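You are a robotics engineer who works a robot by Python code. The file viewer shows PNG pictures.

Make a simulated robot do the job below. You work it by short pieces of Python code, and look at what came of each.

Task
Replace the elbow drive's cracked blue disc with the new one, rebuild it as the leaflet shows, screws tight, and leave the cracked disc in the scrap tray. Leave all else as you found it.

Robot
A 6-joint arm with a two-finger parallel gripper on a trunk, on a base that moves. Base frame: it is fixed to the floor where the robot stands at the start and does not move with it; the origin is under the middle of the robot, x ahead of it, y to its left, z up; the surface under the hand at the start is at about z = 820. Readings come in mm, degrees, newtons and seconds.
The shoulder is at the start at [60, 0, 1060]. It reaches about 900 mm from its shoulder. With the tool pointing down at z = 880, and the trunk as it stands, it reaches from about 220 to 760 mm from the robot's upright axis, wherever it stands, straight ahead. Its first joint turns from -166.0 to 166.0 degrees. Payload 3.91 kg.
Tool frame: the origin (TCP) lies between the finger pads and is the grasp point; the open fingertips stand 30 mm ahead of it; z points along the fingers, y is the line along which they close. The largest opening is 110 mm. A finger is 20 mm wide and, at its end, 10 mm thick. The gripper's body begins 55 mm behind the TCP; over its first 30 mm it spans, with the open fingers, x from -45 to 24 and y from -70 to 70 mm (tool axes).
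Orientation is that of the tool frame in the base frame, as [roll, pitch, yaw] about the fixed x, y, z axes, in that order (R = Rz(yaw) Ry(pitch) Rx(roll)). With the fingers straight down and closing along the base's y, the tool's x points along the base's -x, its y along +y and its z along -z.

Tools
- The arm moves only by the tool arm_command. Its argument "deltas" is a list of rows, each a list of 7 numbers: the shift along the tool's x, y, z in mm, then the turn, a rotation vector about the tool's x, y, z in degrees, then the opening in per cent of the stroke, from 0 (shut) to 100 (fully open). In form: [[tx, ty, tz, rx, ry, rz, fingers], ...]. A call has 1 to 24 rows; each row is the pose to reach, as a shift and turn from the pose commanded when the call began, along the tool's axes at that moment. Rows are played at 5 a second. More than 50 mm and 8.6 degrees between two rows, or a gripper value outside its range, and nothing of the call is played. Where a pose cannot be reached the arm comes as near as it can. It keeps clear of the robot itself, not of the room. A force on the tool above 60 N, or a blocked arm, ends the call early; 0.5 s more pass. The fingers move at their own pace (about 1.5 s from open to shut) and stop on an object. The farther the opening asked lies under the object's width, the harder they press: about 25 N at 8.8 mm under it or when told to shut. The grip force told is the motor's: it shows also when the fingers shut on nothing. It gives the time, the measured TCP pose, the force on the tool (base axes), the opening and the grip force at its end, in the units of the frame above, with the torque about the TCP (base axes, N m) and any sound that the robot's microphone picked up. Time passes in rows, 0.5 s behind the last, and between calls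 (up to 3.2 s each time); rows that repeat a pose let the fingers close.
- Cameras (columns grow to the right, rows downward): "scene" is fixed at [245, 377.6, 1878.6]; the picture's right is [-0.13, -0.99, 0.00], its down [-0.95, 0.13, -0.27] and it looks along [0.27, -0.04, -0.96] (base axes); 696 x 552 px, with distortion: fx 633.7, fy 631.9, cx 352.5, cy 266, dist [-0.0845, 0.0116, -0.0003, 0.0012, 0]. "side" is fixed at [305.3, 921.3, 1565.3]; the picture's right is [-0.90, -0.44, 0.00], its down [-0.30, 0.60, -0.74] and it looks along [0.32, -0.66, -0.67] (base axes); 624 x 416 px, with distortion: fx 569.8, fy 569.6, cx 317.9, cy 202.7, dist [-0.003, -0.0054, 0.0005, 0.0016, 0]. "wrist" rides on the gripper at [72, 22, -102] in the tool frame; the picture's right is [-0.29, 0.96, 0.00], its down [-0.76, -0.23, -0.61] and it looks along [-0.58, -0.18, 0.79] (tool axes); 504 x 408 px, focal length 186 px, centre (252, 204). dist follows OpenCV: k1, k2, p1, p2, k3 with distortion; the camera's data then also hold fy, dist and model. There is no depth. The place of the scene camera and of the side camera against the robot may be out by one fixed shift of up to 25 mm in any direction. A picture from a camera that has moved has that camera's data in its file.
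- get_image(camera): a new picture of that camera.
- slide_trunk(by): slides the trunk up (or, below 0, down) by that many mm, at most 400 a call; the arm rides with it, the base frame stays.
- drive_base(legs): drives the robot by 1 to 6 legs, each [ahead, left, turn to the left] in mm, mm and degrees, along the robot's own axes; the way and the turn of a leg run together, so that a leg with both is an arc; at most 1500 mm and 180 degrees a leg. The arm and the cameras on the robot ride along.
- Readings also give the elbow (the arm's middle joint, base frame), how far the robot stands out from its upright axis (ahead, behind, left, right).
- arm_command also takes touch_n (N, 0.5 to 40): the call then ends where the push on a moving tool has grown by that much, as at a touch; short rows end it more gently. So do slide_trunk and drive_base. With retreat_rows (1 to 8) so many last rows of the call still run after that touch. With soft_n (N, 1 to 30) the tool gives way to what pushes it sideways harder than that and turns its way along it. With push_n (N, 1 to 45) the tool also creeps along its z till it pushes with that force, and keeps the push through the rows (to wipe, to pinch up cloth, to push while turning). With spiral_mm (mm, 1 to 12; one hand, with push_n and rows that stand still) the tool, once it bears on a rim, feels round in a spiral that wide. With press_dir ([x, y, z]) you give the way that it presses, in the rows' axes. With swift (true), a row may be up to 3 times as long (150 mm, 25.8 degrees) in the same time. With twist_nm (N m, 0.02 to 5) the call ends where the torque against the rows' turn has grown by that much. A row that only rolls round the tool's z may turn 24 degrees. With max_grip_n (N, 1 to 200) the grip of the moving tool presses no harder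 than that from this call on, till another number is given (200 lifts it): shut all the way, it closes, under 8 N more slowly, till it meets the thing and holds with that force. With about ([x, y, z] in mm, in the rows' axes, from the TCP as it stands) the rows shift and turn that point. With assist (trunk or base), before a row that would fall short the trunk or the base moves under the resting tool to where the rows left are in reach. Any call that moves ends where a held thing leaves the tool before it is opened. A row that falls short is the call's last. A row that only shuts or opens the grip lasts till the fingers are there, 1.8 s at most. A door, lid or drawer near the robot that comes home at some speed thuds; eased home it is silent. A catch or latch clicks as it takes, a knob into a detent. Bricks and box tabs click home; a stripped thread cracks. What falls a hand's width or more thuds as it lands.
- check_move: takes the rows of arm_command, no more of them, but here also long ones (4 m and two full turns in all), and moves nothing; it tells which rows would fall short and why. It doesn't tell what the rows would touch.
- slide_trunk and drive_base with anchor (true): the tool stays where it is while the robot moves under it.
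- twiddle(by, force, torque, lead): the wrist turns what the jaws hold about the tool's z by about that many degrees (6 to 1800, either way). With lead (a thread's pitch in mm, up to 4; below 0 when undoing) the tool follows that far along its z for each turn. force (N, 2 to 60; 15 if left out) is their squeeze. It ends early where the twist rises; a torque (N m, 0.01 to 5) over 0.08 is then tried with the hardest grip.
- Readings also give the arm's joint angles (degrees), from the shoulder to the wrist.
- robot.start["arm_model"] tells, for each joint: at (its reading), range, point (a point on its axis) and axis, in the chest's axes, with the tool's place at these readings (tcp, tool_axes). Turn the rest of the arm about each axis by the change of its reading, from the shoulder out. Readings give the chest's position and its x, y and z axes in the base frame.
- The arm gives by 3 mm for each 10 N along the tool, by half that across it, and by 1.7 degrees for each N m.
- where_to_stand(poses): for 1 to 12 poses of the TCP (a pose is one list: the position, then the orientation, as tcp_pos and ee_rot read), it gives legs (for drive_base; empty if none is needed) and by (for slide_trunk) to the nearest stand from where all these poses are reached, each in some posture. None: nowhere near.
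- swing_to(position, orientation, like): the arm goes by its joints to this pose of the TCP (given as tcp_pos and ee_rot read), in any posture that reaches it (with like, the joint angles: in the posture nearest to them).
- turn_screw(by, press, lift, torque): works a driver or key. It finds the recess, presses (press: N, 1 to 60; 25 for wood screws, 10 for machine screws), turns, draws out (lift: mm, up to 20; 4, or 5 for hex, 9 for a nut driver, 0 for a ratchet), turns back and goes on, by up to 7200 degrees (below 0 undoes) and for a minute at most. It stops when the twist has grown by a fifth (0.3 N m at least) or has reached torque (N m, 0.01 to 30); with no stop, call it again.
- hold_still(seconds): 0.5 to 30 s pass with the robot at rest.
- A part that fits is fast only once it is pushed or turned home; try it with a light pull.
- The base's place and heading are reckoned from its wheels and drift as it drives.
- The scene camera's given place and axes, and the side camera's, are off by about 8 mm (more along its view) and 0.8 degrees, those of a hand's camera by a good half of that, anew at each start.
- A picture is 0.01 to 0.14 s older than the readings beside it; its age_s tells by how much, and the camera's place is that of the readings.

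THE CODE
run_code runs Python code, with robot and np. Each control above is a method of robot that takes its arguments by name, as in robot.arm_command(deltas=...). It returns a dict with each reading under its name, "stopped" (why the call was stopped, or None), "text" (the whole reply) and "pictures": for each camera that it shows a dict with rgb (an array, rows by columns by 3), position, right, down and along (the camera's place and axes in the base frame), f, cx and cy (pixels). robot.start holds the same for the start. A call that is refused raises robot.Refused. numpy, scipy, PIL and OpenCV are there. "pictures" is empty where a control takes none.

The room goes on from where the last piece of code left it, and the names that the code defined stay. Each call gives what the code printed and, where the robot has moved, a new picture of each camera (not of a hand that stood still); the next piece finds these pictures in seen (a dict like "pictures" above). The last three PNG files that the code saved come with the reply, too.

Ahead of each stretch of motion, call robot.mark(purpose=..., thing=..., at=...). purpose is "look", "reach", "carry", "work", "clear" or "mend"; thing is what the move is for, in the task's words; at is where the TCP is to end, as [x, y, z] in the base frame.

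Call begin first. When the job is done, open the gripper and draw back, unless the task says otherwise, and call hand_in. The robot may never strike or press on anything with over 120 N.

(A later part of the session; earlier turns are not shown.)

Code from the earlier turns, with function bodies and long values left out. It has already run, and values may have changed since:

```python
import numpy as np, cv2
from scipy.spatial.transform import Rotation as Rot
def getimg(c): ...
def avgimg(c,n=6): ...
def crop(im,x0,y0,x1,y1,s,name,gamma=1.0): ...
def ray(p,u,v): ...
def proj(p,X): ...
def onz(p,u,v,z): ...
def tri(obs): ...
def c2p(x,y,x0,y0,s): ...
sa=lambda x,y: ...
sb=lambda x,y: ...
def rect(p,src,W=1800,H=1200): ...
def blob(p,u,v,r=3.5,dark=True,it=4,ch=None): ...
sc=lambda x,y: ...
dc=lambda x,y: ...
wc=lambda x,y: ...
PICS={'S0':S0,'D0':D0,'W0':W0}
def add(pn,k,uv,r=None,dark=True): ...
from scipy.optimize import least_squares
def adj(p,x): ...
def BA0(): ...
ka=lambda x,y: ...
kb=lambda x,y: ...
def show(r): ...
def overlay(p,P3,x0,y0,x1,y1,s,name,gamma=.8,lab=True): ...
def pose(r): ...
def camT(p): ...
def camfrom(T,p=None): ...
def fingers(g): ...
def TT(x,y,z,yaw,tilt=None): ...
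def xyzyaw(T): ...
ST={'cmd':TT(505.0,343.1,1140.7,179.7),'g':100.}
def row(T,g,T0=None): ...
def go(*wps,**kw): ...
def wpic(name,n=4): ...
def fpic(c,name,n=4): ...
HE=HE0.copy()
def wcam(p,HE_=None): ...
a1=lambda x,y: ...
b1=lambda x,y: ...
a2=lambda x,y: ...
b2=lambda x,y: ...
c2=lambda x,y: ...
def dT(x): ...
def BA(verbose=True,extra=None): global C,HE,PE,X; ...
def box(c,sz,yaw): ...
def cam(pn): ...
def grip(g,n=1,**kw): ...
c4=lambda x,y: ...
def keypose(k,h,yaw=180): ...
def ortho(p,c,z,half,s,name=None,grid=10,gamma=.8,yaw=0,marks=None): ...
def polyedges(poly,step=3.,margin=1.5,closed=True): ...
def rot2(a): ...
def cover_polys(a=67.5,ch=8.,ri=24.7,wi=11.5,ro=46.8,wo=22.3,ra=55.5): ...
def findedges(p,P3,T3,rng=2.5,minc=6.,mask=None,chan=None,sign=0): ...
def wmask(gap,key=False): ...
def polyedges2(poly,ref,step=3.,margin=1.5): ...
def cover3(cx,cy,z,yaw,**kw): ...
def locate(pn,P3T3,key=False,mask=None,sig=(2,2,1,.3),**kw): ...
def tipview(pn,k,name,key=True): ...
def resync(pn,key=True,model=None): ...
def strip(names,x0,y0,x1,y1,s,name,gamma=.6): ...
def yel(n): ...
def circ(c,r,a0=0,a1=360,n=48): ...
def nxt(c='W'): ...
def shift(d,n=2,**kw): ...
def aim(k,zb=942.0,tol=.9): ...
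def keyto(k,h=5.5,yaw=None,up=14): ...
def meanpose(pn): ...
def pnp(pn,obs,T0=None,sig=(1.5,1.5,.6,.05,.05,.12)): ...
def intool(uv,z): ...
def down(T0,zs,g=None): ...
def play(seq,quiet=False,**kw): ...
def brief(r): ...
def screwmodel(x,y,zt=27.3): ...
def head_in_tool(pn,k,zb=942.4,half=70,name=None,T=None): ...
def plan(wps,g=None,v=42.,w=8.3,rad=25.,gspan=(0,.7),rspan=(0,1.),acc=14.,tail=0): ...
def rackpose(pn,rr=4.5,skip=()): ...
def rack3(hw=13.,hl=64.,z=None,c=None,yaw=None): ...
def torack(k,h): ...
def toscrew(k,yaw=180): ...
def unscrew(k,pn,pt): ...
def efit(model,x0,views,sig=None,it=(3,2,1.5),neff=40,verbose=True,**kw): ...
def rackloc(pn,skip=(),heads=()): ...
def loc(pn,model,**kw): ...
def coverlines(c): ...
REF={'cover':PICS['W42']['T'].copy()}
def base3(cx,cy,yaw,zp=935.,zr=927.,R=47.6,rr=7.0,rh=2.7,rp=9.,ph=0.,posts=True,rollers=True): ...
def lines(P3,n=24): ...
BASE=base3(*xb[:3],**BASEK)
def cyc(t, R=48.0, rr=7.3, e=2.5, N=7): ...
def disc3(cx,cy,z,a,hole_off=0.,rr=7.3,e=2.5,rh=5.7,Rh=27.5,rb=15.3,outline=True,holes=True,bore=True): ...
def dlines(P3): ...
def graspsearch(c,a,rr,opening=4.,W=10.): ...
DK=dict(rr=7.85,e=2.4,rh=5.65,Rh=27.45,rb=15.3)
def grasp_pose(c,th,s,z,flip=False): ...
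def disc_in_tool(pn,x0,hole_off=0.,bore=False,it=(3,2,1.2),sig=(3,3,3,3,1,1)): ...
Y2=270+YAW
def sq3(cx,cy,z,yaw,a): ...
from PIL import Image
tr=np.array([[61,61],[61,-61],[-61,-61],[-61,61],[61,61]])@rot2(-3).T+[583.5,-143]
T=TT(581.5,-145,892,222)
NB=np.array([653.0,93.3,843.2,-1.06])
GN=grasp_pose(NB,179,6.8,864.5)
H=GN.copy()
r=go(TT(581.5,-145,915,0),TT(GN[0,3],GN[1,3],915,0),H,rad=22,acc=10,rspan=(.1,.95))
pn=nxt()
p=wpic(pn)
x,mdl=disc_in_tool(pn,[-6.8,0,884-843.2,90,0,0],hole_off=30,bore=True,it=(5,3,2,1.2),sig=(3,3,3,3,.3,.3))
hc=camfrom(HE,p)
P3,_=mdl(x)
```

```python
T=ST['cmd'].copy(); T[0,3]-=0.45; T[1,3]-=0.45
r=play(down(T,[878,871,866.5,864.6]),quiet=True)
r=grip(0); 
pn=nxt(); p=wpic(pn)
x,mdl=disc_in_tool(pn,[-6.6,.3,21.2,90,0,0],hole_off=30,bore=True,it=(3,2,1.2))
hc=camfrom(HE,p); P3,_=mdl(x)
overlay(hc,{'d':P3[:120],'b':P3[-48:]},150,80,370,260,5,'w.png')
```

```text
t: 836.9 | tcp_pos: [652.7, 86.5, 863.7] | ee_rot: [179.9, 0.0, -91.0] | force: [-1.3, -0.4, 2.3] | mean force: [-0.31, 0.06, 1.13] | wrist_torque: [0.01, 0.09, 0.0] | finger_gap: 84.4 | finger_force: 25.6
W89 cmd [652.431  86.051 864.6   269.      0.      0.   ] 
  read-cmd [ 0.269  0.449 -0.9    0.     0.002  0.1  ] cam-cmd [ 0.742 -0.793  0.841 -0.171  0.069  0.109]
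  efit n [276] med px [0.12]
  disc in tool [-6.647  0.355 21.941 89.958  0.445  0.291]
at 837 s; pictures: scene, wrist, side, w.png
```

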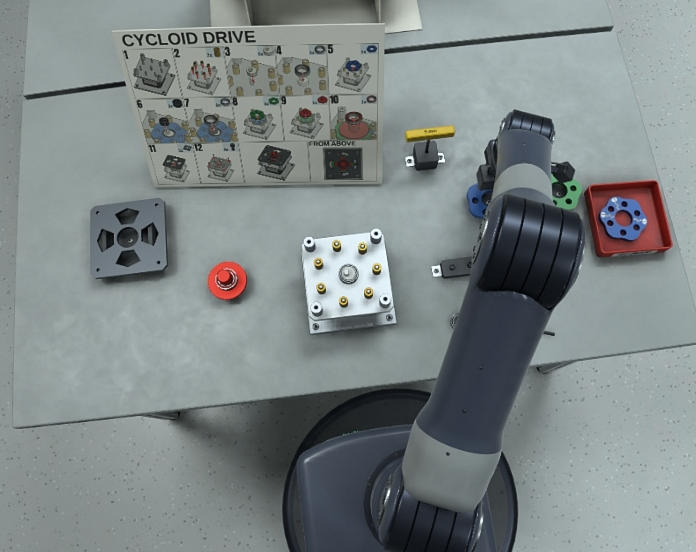

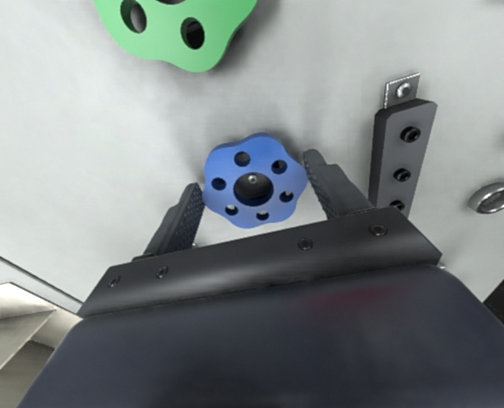

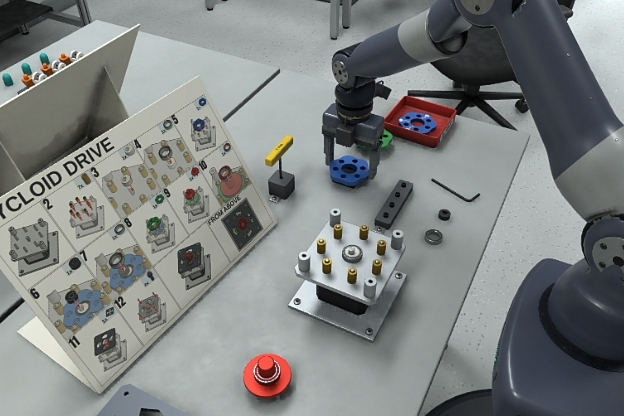

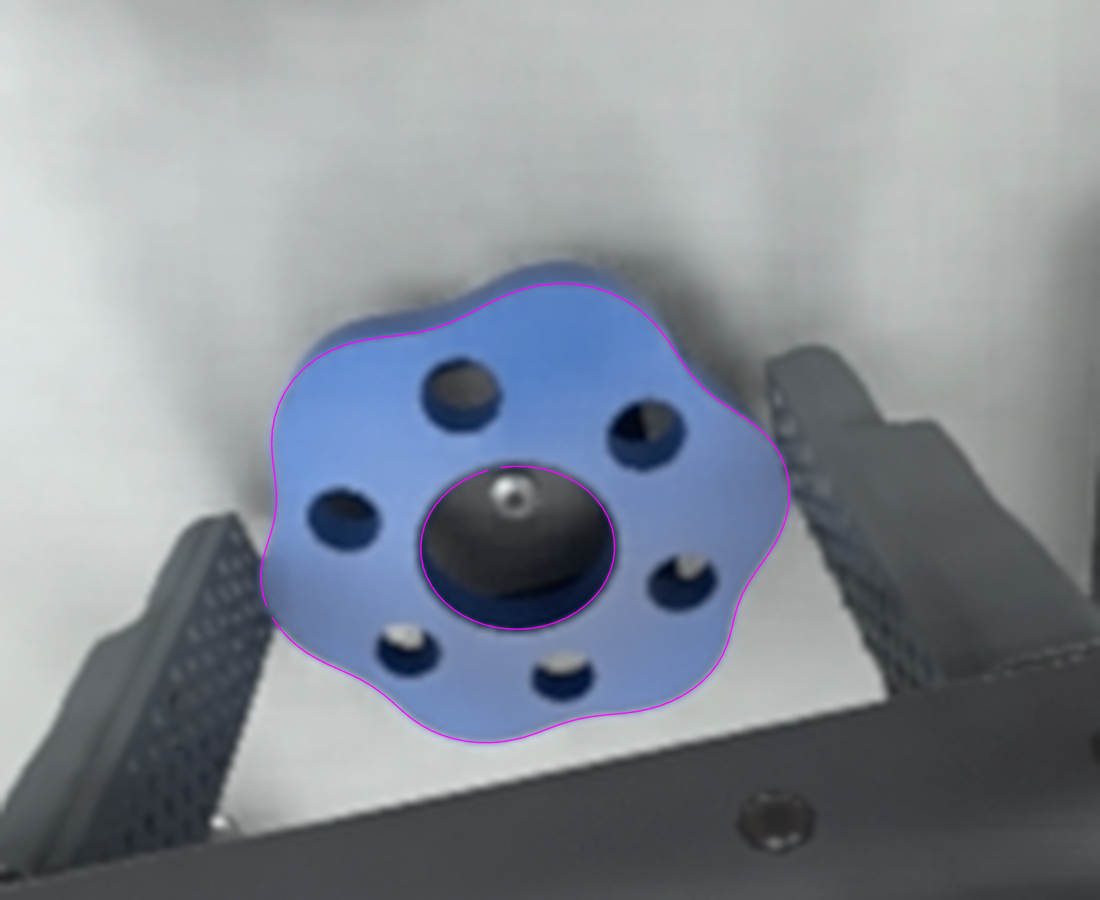

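```python
robot.mark(purpose="carry", thing="new blue disc onto the lower bearing", at=[532.2,356.0,938])
c=ST['cmd']
r=go(TT(c[0,3],c[1,3],900,0),TT(c[0,3]-20,c[1,3]+45,1000,0),TT(532.2,355.9,1000,0),TT(532.2,355.9,968,268.95),rad=22,acc=9)
pn=nxt(); p=wpic(pn)
x,mdl=disc_in_tool(pn,[-6.6,.3,21.9,90,0,0],hole_off=30,bore=True,it=(3,2,1.2))
T=loc(pn,BASE,it=(4,3,2,1.2))
print('disc centre',T[:3,:3]@x[:3]+T[:3,3])
overlay(cam(pn),{str(i):BASE[0][i] for i in range(len(BASE[0]))},120,40,380,270,4,'w.png',lab=False)
```

```text
t: 840.4 | tcp_pos: [530.4, 356.5, 968.5] | ee_rot: [-180.0, 0.0, -91.1] | force: [0.3, 0.7, -0.9] | wrist_torque: [-0.02, -0.02, 0.02] | finger_gap: 84.4 | finger_force: 24.6
W90 cmd [532.2  355.9  968.   268.95   0.     0.  ] 
  read-cmd [-1.8   0.6   0.5  -0.05 -0.   -0.  ] cam-cmd [ 0.138  0.998 -0.064 -0.158 -0.013 -0.126]
  efit n [271] med px [0.21]
  disc in tool [-6.765  0.283 22.282 90.012  0.415 -0.028]
  efit n [112] med px [0.18]
  located W90 offset [ 0.147 -0.607  1.606  0.028]
  actual [531.516 356.092 969.825 268.974  -0.006  -0.063] minus cmd [-0.684  0.192  1.825  0.024 -0.006 -0.063]
disc centre [531.379 362.859 947.542]
at 840 s; pictures: scene, wrist, side, w.png
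```

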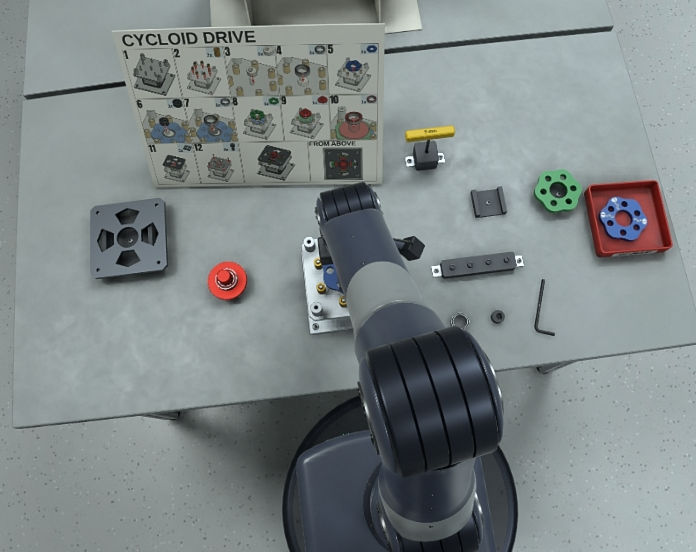

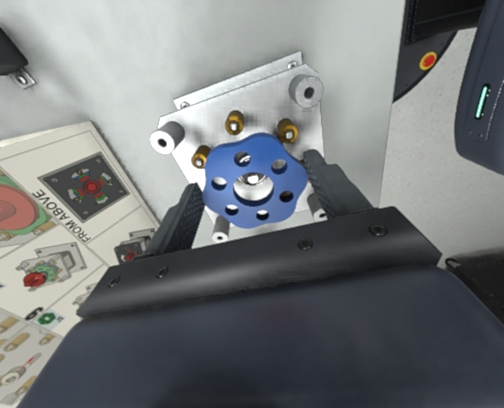

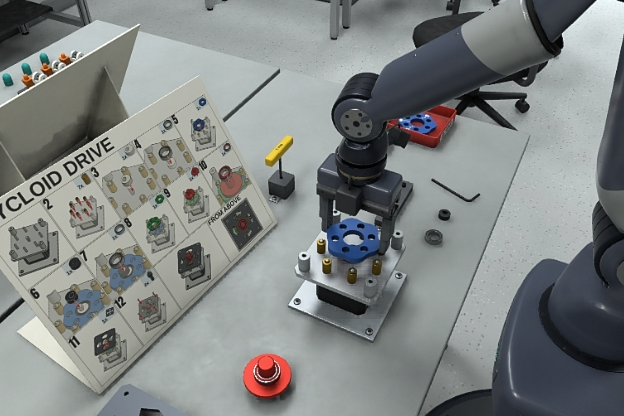

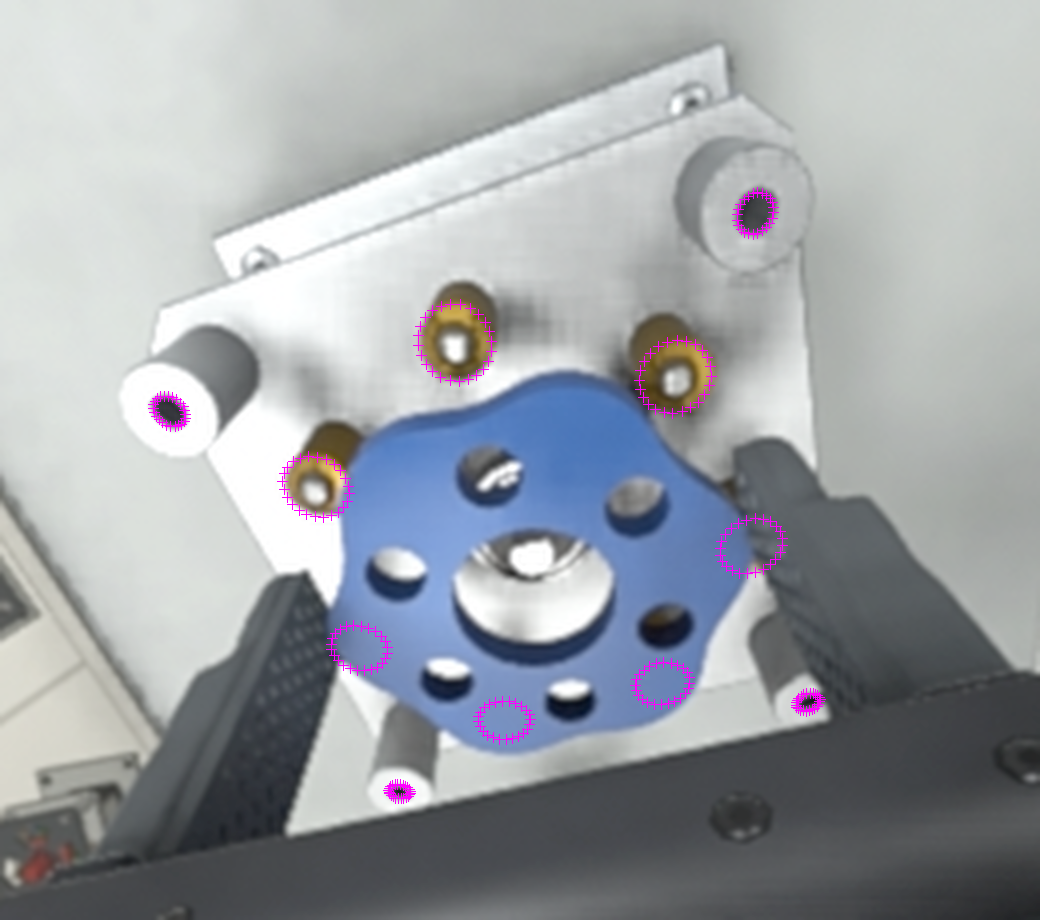

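```python
T=ST['cmd'].copy(); T[0,3]+=0.5; T[1,3]-=0.1
r=play(down(T,[965,962,959.5,957,954.5,952,950]),touch_n=4)
pn=nxt(); p=wpic(pn)
x,mdl=disc_in_tool(pn,[-6.6,.3,21.9,90,0,0],hole_off=30,bore=False,it=(3,2,1.2))
T=loc(pn,BASE,it=(4,3,2,1.2))
print('disc centre',T[:3,:3]@x[:3]+T[:3,3], 'ref',REF['blue'][:3,:3]@REF['bluet'][:3]+REF['blue'][:3,3])
strip([pn,'W80'],140,70,370,260,3,'w.png',gamma=.8)
```

```text
t: 842.9 | tcp_pos: [533.2, 356.1, 950.8] | ee_rot: [-180.0, 0.0, -91.1] | force: [0.7, 0.2, -0.4] | wrist_torque: [0.03, -0.03, -0.01] | finger_gap: 84.4 | finger_force: 24.6
W91 cmd [532.7  355.8  950.   268.95   0.     0.  ] 
  read-cmd [ 0.5   0.3   0.8  -0.05 -0.   -0.  ] cam-cmd [ 0.446  0.05   2.345 -0.165  0.074 -0.126]
  efit n [232] med px [0.14]
  disc in tool [-6.591  0.346 21.969 89.986  0.399  0.431]
  efit n [134] med px [0.23]
  located W91 offset [-0.601  0.197  0.72   0.007]
  actual [532.572 356.172 952.293 268.949   0.037  -0.063] minus cmd [-0.128  0.372  2.293 -0.001  0.037 -0.063]
disc centre [532.37  362.782 930.328] ref [531.927 362.668 915.993]
at 843 s; pictures: scene, wrist, side, w.png
```

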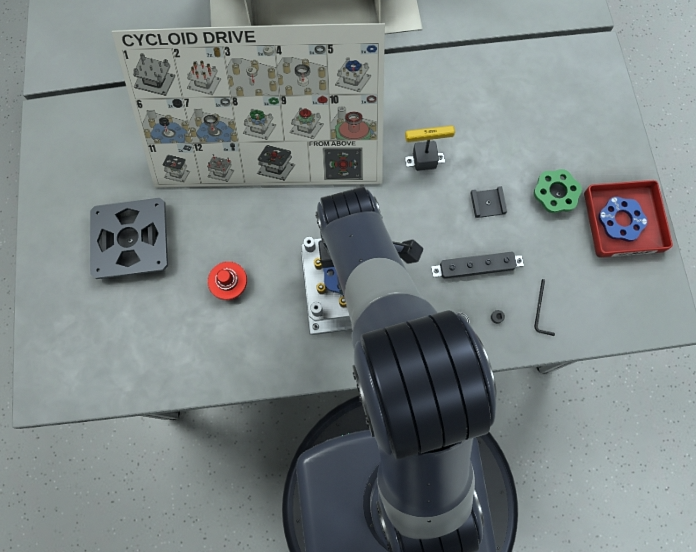

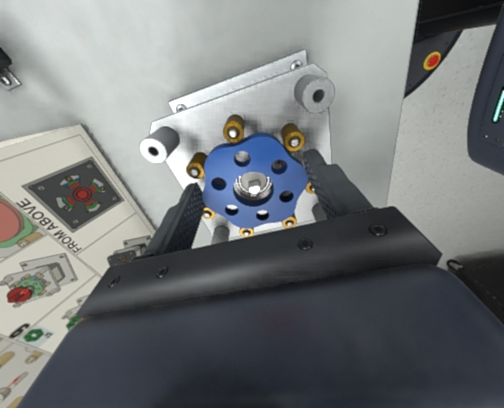

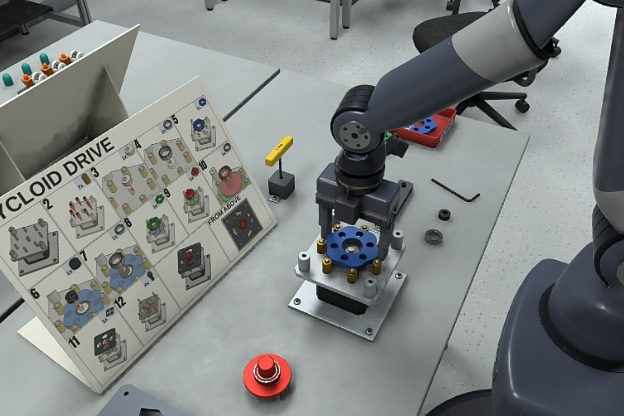

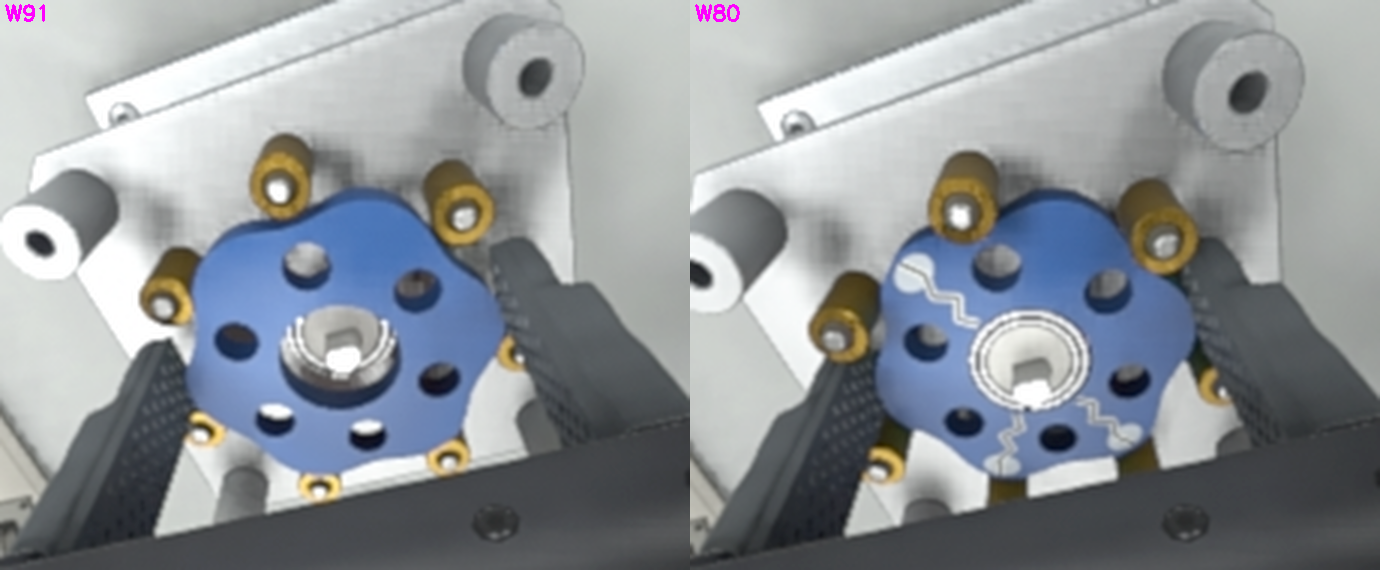

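```python
T=ST['cmd'].copy(); T[0,3]-=0.15; T[1,3]-=0.1
r=play(down(T,[948,946,944.5,943,941.5,940,938.5,937,936,935,934,933]),touch_n=4)
pn=nxt(); p=wpic(pn)
x,mdl=disc_in_tool(pn,[-6.6,.3,21.9,90,0,0],hole_off=30,bore=False,it=(3,2,1.2))
T=loc(pn,BASE,it=(4,3,2,1.2))
print('disc centre',T[:3,:3]@x[:3]+T[:3,3], 'ref',REF['blue'][:3,:3]@REF['bluet'][:3]+REF['blue'][:3,3])
strip([pn,'W80'],140,70,370,260,3,'w.png',gamma=.8)
```

```text
t: 845.6 | tcp_pos: [531.5, 357.4, 937.9] | ee_rot: [-180.0, 0.0, -91.0] | force: [-0.5, -0.3, 0.3] | wrist_torque: [-0.02, 0.01, 0.03] | finger_gap: 84.4 | finger_force: 24.9 | stopped in row 11: the force on the tool changed by as much as was asked; the commanded pose now lies on the row's line, as far along as the tool got
W92 cmd [532.55 355.7  937.9  268.95   0.     0.  ] 
  read-cmd [-1.05  1.7   0.    0.05 -0.   -0.  ] cam-cmd [-0.507 -0.151 -0.025 -0.142  0.069  0.028]
  efit n [225] med px [0.16]
  disc in tool [-6.673  0.32  22.041 90.118  0.345  0.139]
  efit n [110] med px [0.25]
  located W92 offset [ 0.513 -0.595  0.621 -0.129]
  actual [532.285 355.88  938.509 268.875   0.034   0.014] minus cmd [-0.265  0.18   0.609 -0.075  0.034  0.014]
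disc centre [532.091 362.571 916.471] ref [531.927 362.668 915.993]
at 846 s; pictures: scene, wrist, side, w.png
```

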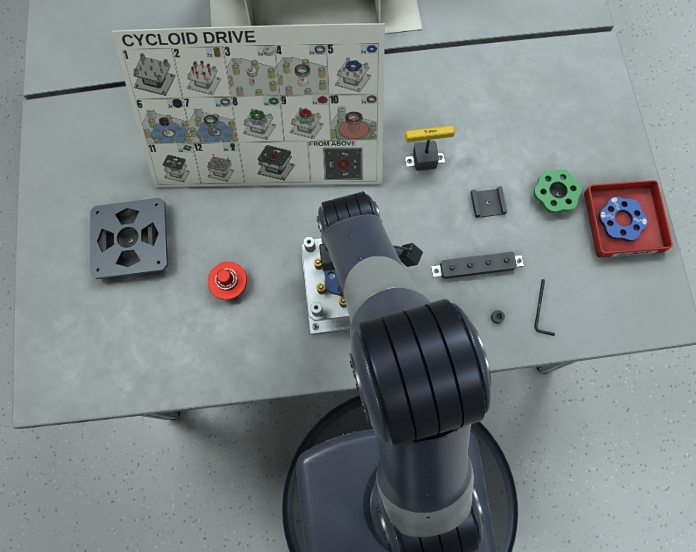

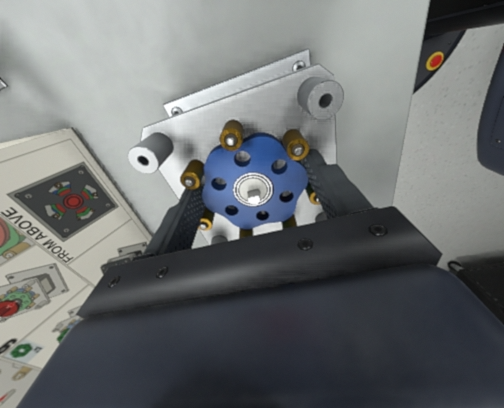

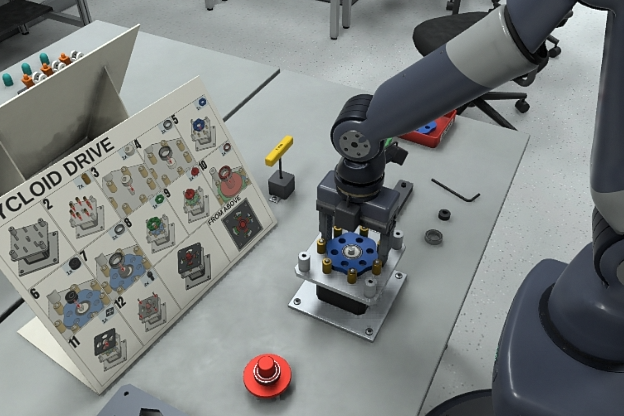

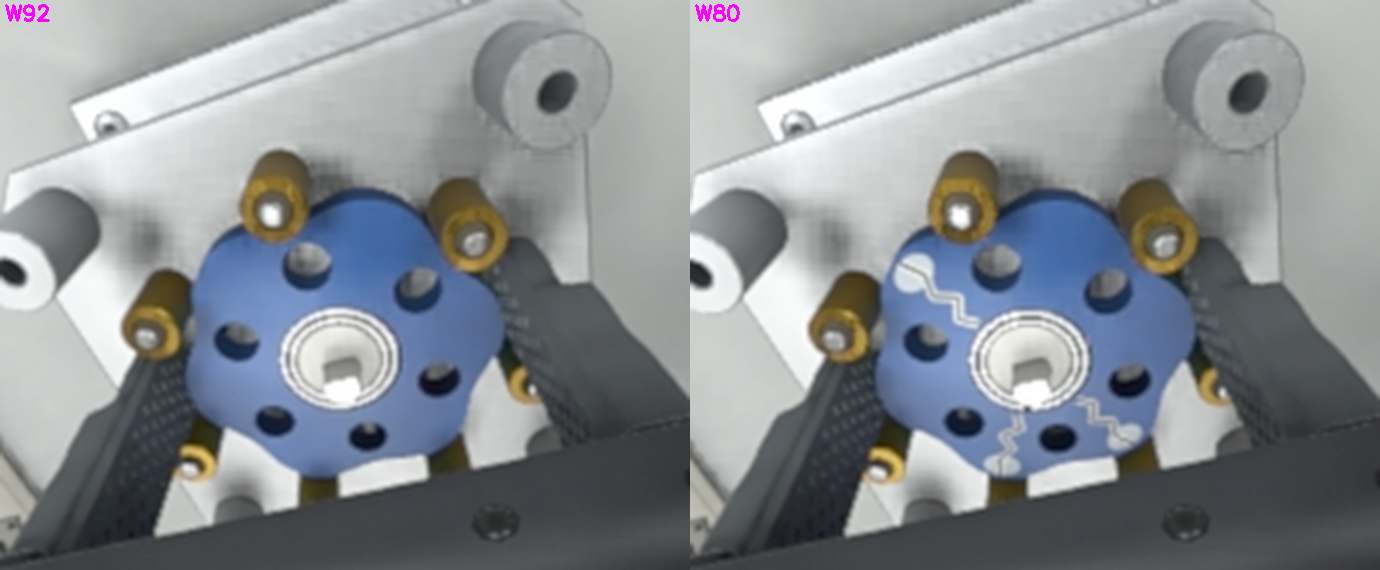

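```python
robot.mark(purpose="clear", thing="new blue disc", at=[532.5,355.7,985])
r=grip(84.5,quiet=True); print(r['finger_gap'])
c=ST['cmd']
r=play(down(c,[943,952,964,976]),quiet=True)
pn=nxt(); p=wpic(pn); T=loc(pn,BASE,it=(4,3,2,1.2))
x=efit(lambda x:disc3(*x,hole_off=30,bore=False,**DK),[532.3,362.1,916,-1],[(cam(pn),wmask(p['gap']))],sig=(3,3,1,3),it=(3,2,1.2)); print('blue',x); NBLUE=pn
robot.mark(purpose="reach", thing="black cam", at=[445,120,850])
r=go(TT(c[0,3],c[1,3]-8,995,0),TT(470,190,975,0),TT(445,120,925,0),TT(445,120,868,Y2),rad=30,acc=10,g=30,gspan=(.1,.7))
pn=nxt(); p=wpic(pn)
strip([pn,'W75','W73'],200,120,320,250,4,'w.png',gamma=.6)
```

```text
93.6
W93 cmd [532.55 355.7  976.   268.95   0.     0.  ] 
  read-cmd [ 0.05  -0.3   -0.6    0.05  -0.1    0.002] cam-cmd [-0.056 -0.061 -0.414 -0.149  0.009  0.061]
  efit n [225] med px [0.25]
  located W93 offset [-0.753  0.25   0.109 -0.047]
  actual [531.793 355.77  975.601 268.953  -0.046   0.031] minus cmd [-0.757  0.07  -0.399  0.003 -0.046  0.031]
  efit n [261] med px [0.18]
blue [532.16  362.734 915.45   -0.911]
t: 850.3 | tcp_pos: [445.3, 120.2, 865.8] | ee_rot: [-180.0, 0.1, -91.0] | force: [-0.3, -0.2, 0.1] | wrist_torque: [0.0, 0.01, -0.03] | finger_gap: 32.9 | finger_force: 0.0
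W94 cmd [445.    120.    868.    268.968   0.      0.   ] 
  read-cmd [ 0.3    0.2   -2.2    0.032  0.1   -0.002] cam-cmd [-0.455  0.938  0.26  -0.11   0.107 -0.064]
at 850 s; pictures: scene, wrist, side, w.png
```

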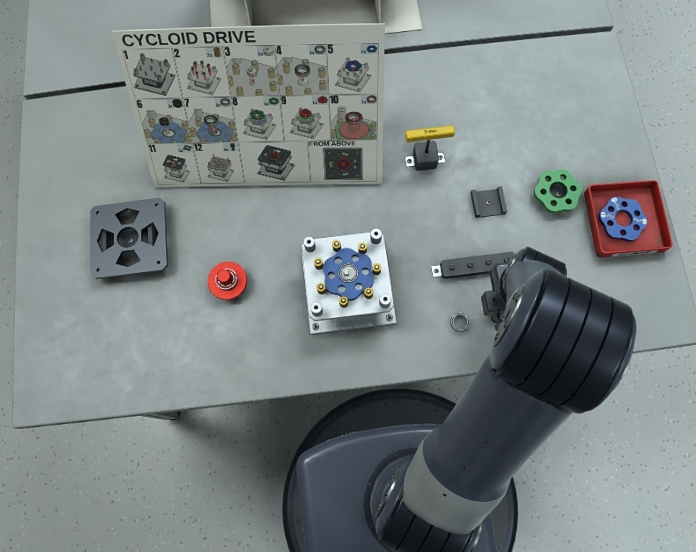

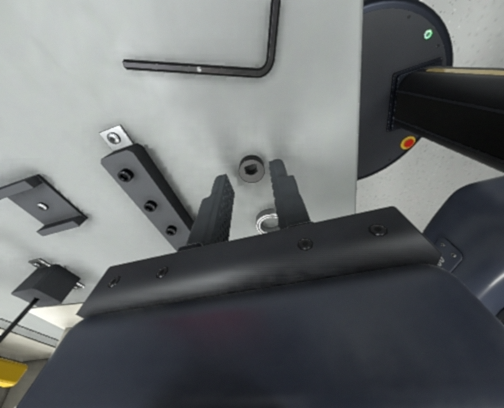

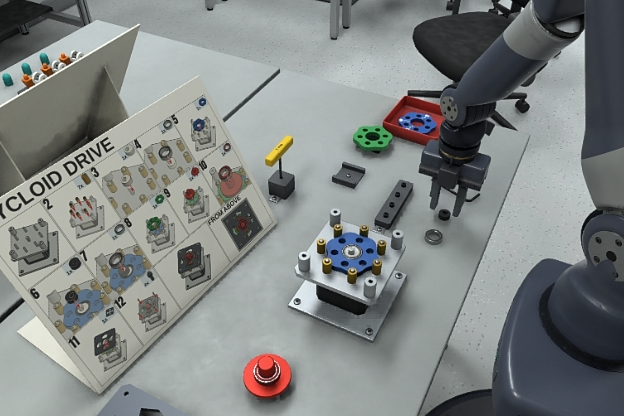

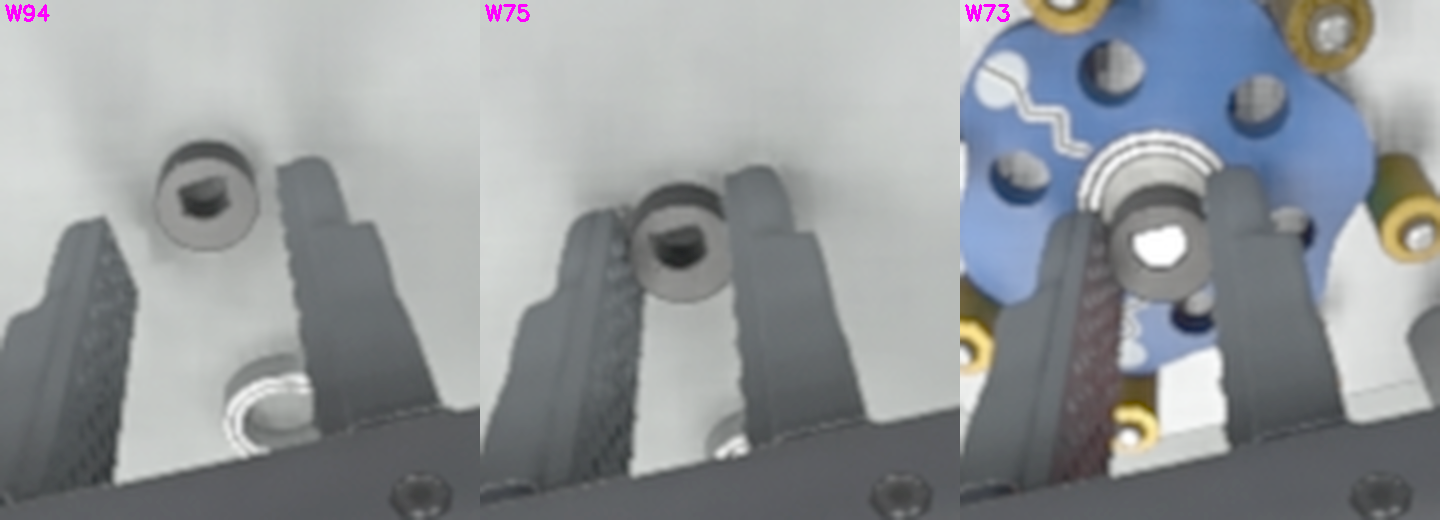

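```python
def ring_tool(pn,x0,sig,a0=0,a1=352.5,it=(3,2,1.2),extra=None):
    p=PICS[pn]; hc=camfrom(HE,p)
    def model(x):
        P3,T3=circ([x[0],x[1],x[2]],x[3],a0,a1,64)
        return P3,T3
    x=efit(model,x0,[(hc,wmask(p['gap']))],sig=sig,it=it); print(pn,'ring',x); return x,model
ims=[]
for n,z in(('W94',38.5),('W75',21.5),('W74',21.5),('W73',21.5)):
    x,m=ring_tool(n,[0,0,z,10.3],(2,2,.3 if n!='W94' else 1,.3),a0=50,a1=310)
    overlay(camfrom(HE,PICS[n]),{'c':circ(x[:3],x[3],0,360,65)[0]},228,150,278,202,7,'t.png',gamma=.6); ims.append(np.array(Image.open('t.png')))
Image.fromarray(np.hstack(ims)).save('w.png')
```

```text
efit n [64] med px [0.13]
W94 ring [ 1.694  1.246 37.966 11.189]
  efit n [14] med px [0.06]
W75 ring [-0.91  -0.089 21.487 10.314]
  efit n [14] med px [0.05]
W74 ring [-0.852 -0.104 21.485 10.345]
  efit n [14] med px [0.16]
W73 ring [-0.333 -1.598 21.49  10.287]
at 850 s; pictures: t.png, w.png
```

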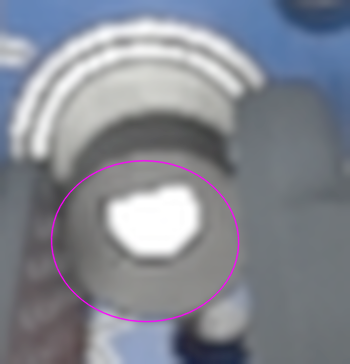

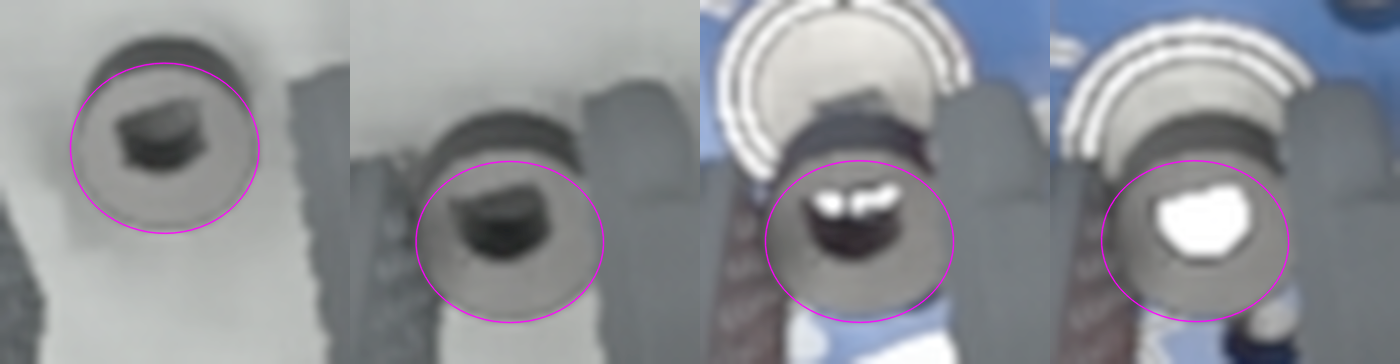

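```python
hc=camfrom(HE,PICS['W94'])
def ortho_t(pn,z,half=16,s=14,c=(0,0),gamma=.6):
    p=PICS[pn]; hc=camfrom(HE,p); n=int(2*half*s); ii,jj=np.mgrid[0:n,0:n]
    Pw=np.stack([c[0]+half-(ii+.5)/s,c[1]-half+(jj+.5)/s,np.full(ii.shape,z,float)],-1).reshape(-1,3)
    uv=proj(hc,Pw).reshape(n,n,2).astype(np.float32)
    im=cv2.remap(p['rgb'],uv[...,0],uv[...,1],cv2.INTER_CUBIC)
    return np.ascontiguousarray((255*(im/255.)**gamma).astype(np.uint8))
def gridded(im,half=16,s=14,step=2,rs=()):
    im=im.copy()
    for a in np.arange(-half,half+.1,step):
        for b in np.arange(-half,half+.1,step):
            cv2.drawMarker(im,(int((half+b)*s),int((half-a)*s)),(0,255,255),cv2.MARKER_CROSS,9 if a==0 or b==0 else 3,1)
    for r_ in rs: cv2.circle(im,(int(half*s),int(half*s)),int(r_*s),(255,0,255),1,cv2.LINE_AA)
    return im
Image.fromarray(np.hstack([gridded(ortho_t(n,z),rs=[10.5]) for n,z in(('W94',38.5),('W75',21.5),('W73',21.5))])).save('w.png')
```

```text
at 850 s; pictures: w.png
```

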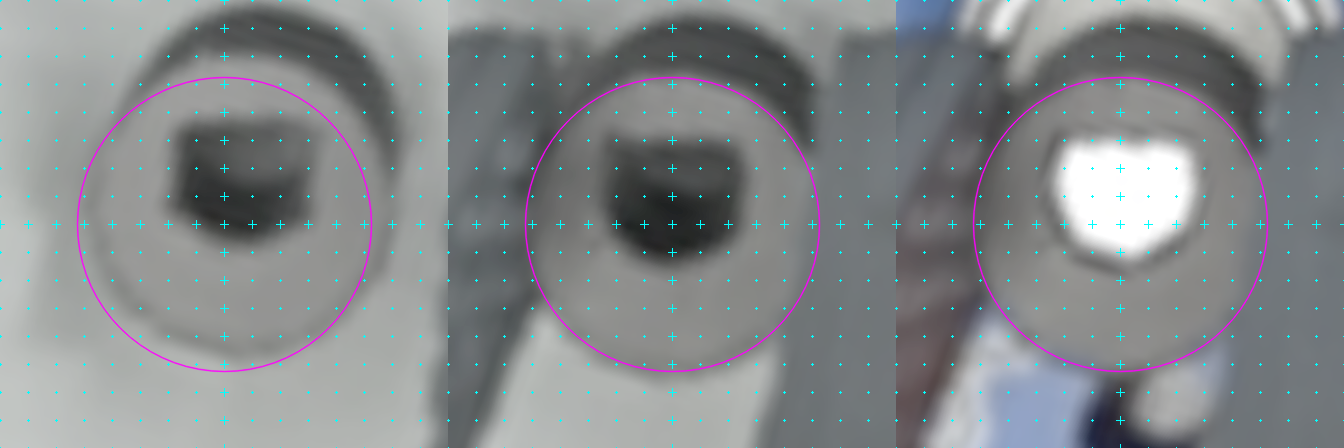

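```python
T=ST['cmd'].copy(); T[0,3]-=0.9; T[1,3]-=1.1
r=play(down(T,[862,856,852.5,850.6]),quiet=True)
pn=nxt(); p=wpic(pn)
Image.fromarray(np.hstack([gridded(ortho_t(n,z),rs=[10.5]) for n,z in((pn,21.7),('W75',21.5))])).save('w.png')
```

```text
W95 cmd [444.1   118.9   850.6   268.968   0.      0.   ] 
  read-cmd [-1.     1.    -0.3   -0.068 -0.    -0.   ] cam-cmd [-0.566 -0.963 -0.643 -0.223  0.133  0.021]
at 852 s; pictures: scene, wrist, side, w.png
```

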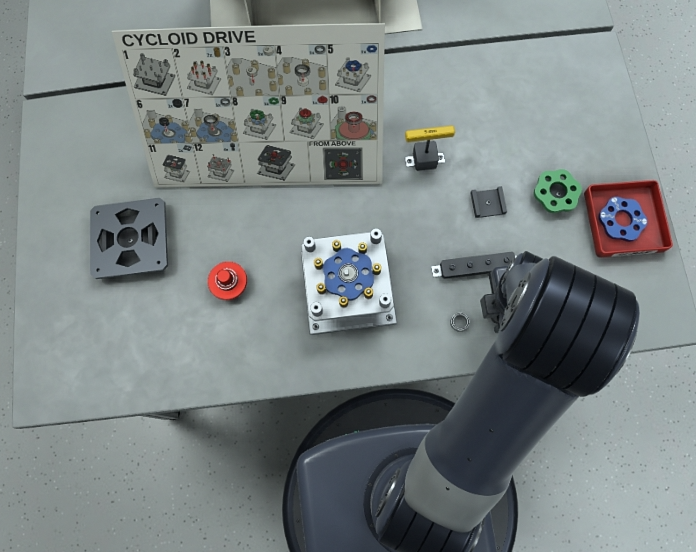

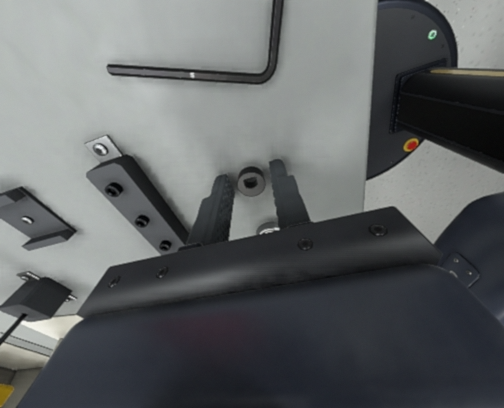

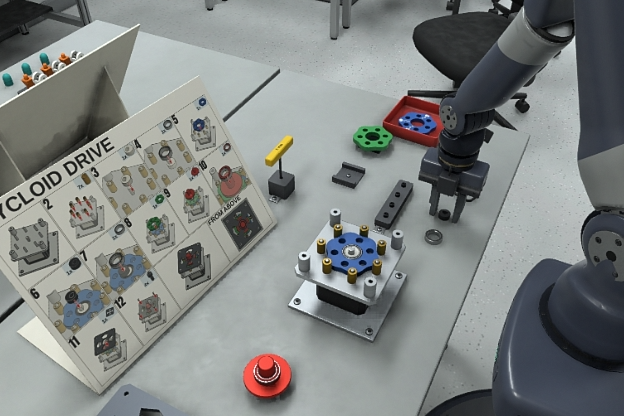

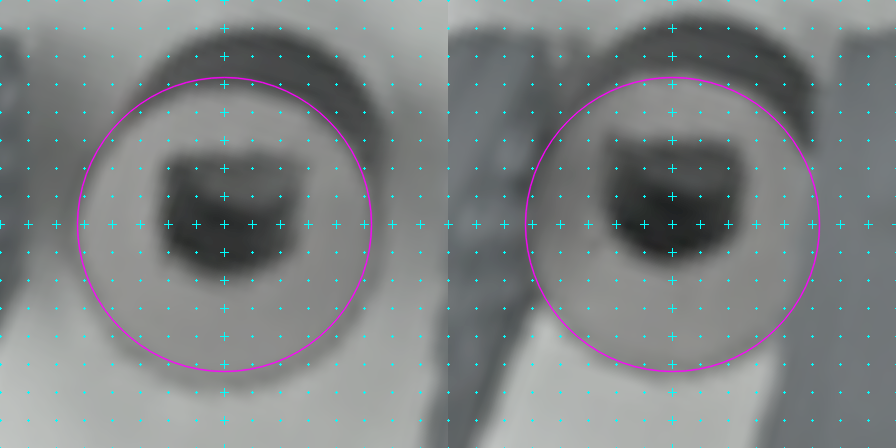

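```python
r=grip(0)
pn=nxt(); p=wpic(pn,8)
Image.fromarray(np.hstack([gridded(ortho_t(n,z),rs=[10.5]) for n,z in((pn,21.5),('W75',21.5))])).save('w.png')
def gray(n): return cv2.cvtColor(PICS[n]['rgb'],cv2.COLOR_RGB2GRAY).astype(np.float32)
def relpose(a,b,pts,zs,win=15):
    # how picture b's hand stands against picture a's, from tracked points with known depth in a's tool frame
    A=gray(a); B=gray(b); hc=camfrom(HE,PICS[a])
    q0=np.array(pts,np.float32).reshape(-1,1,2)
    q1,st,er=cv2.calcOpticalFlowPyrLK(A.astype(np.uint8),B.astype(np.uint8),q0,None,winSize=(win,win),maxLevel=1,criteria=(3,50,.001))
    q0=q0[:,0]; q1=q1[:,0]
    d=np.c_[(q0-[hc['cx'],hc['cy']])/hc['f'],np.ones(len(q0))]@HE[:3,:3].T
    P=HE[:3,3]+d*((np.array(zs)-HE[2,3])/d[:,2])[:,None]
    def mk(x):
        T=np.eye(4); T[:3,3]=x[:3]; T[:3,:3]=Rot.from_rotvec(np.radians(x[3:])).as_matrix(); return T
    s=least_squares(lambda x:np.r_[((proj(camfrom(mk(x)@HE,PICS[a]),P)-q1)/.15).ravel(),x/np.array([5,5,5,.1,.1,.2])],np.zeros(6),loss='soft_l1')
    print('rel',s.x,'res',np.round(s.fun[:-6]*.15,2)); return s.x
Image.fromarray(np.hstack([cv2.resize(PICS[n]['rgb'][:300,:400],None,fx=1.75,fy=1.75,interpolation=cv2.INTER_CUBIC) for n in (pn,'W75')])).save('w2.png')
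```

```text
t: 852.3 | tcp_pos: [444.0, 120.0, 850.3] | ee_rot: [-180.0, 0.0, -91.1] | force: [-0.5, -0.6, -0.4] | mean force: [-0.35, -0.11, 0.06] | wrist_torque: [-0.02, 0.01, 0.01] | finger_gap: 20.3 | finger_force: 25.1
W96 cmd [444.1   118.9   850.6   268.968   0.      0.   ] 
  read-cmd [-0.1    1.1   -0.3   -0.068 -0.    -0.   ] cam-cmd [-0.915  0.329 -0.16  -0.142  0.109 -0.009]
at 852 s; pictures: scene, wrist, side, w.png, w2.png
```

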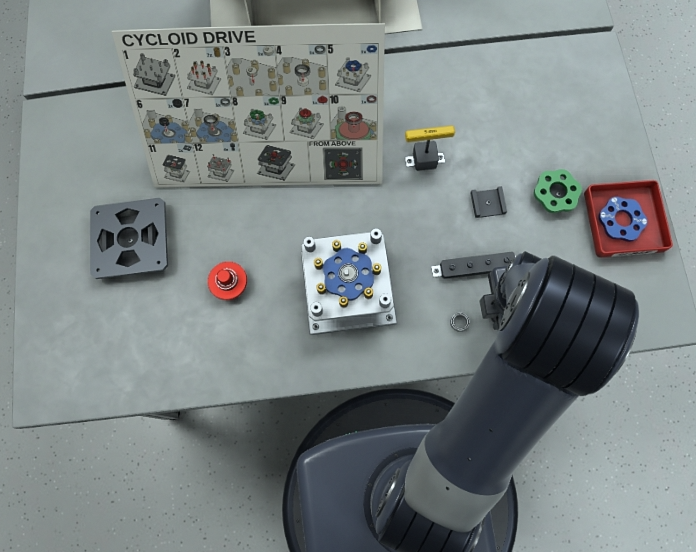

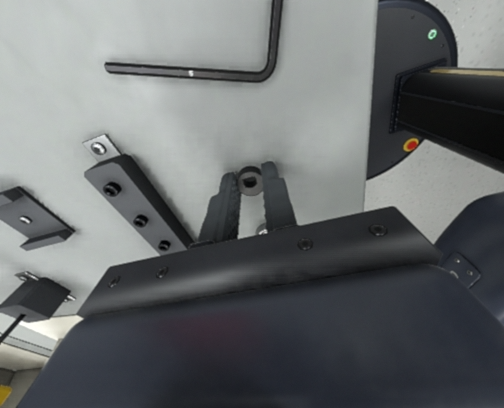

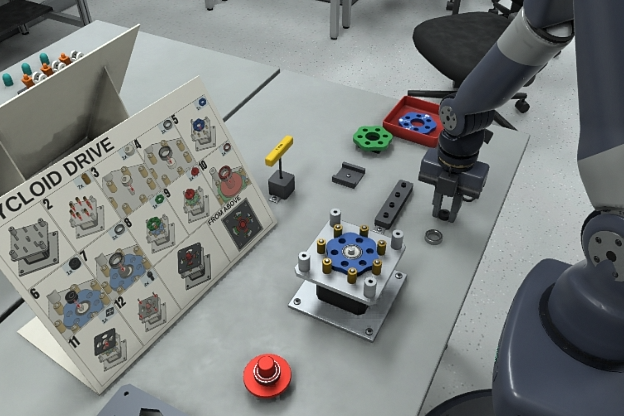

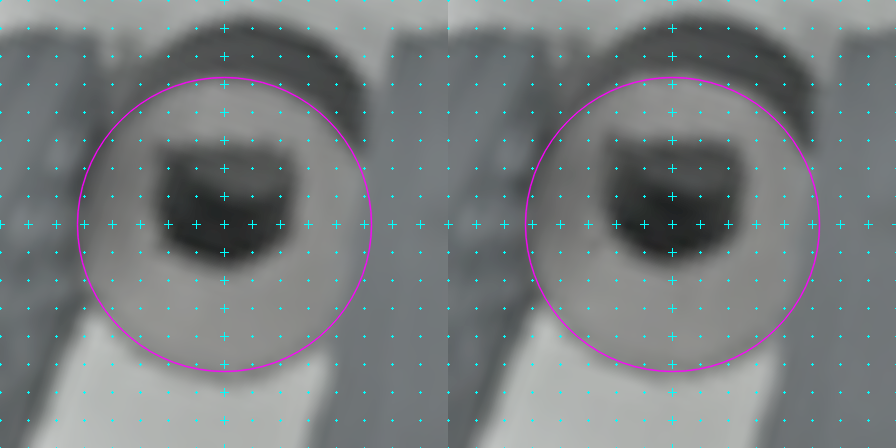

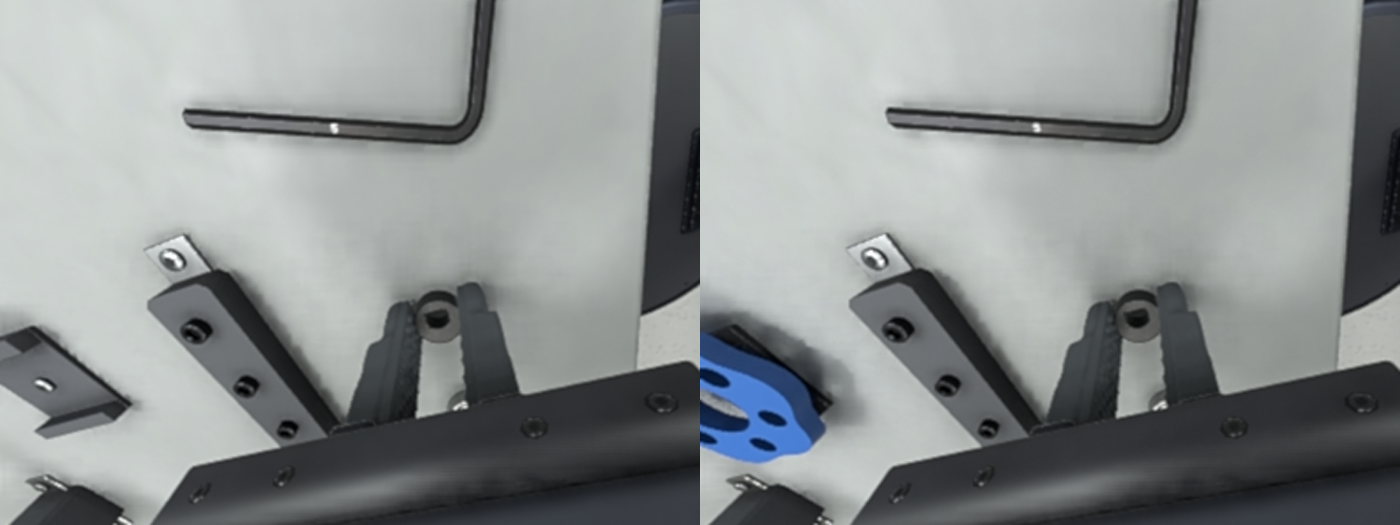

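```python
CAMG=pn
relpose('W75',pn,[(107,66),(192,73),(265,76),(99,148),(86,172),(113,189),(141,220),(165,245),(30,277)],[27,26,27,29,14.5,10,10,10,29])
robot.mark(purpose="carry", thing="black cam onto the shaft", at=[532.8,367.1,947.7])
c=ST['cmd']
r=go(TT(c[0,3],c[1,3],905,0),TT(470,200,992,0),TT(532.8,367.0,992,0),TT(532.8,367.0,962,269.0),rad=24,acc=9)
pn=nxt(); p=wpic(pn,6); T=loc(pn,BASE,it=(4,3,2,1.2))
strip([pn,'W74'],190,110,320,240,5,'w.png',gamma=.7); print(xyzyaw(PICS['W74']['T']) if 'T' in PICS['W74'] else None)
```

```text
rel [-0.024  0.585  0.425  0.023 -0.049  0.105] res [ 0.02  0.02  0.05  0.02 -0.05 -0.05  0.1  -0.08 -0.11  0.07 -0.01  0.   -0.03 -0.04  0.02  0.05 -0.01 -0.01]
t: 855.6 | tcp_pos: [530.2, 366.9, 962.0] | ee_rot: [-180.0, 0.0, -91.1] | force: [-0.4, 0.1, -1.2] | wrist_torque: [-0.01, -0.01, -0.02] | finger_gap: 20.3 | finger_force: 25.0
W97 cmd [532.8 367.  962.  269.    0.    0. ] 
  read-cmd [-2.6 -0.1  0.  -0.1 -0.  -0. ] cam-cmd [-1.622  0.753 -0.391 -0.232  0.081 -0.02 ]
  efit n [181] med px [0.23]
  located W97 offset [-0.28   0.5    0.879 -0.075]
  actual [530.409 367.826 962.684 268.859   0.04   -0.01 ] minus cmd [-2.391  0.826  0.684 -0.141  0.04  -0.01 ]
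[532.048 367.333 962.946 268.961  -0.099  -0.005]
at 856 s; pictures: scene, wrist, side, w.png
```

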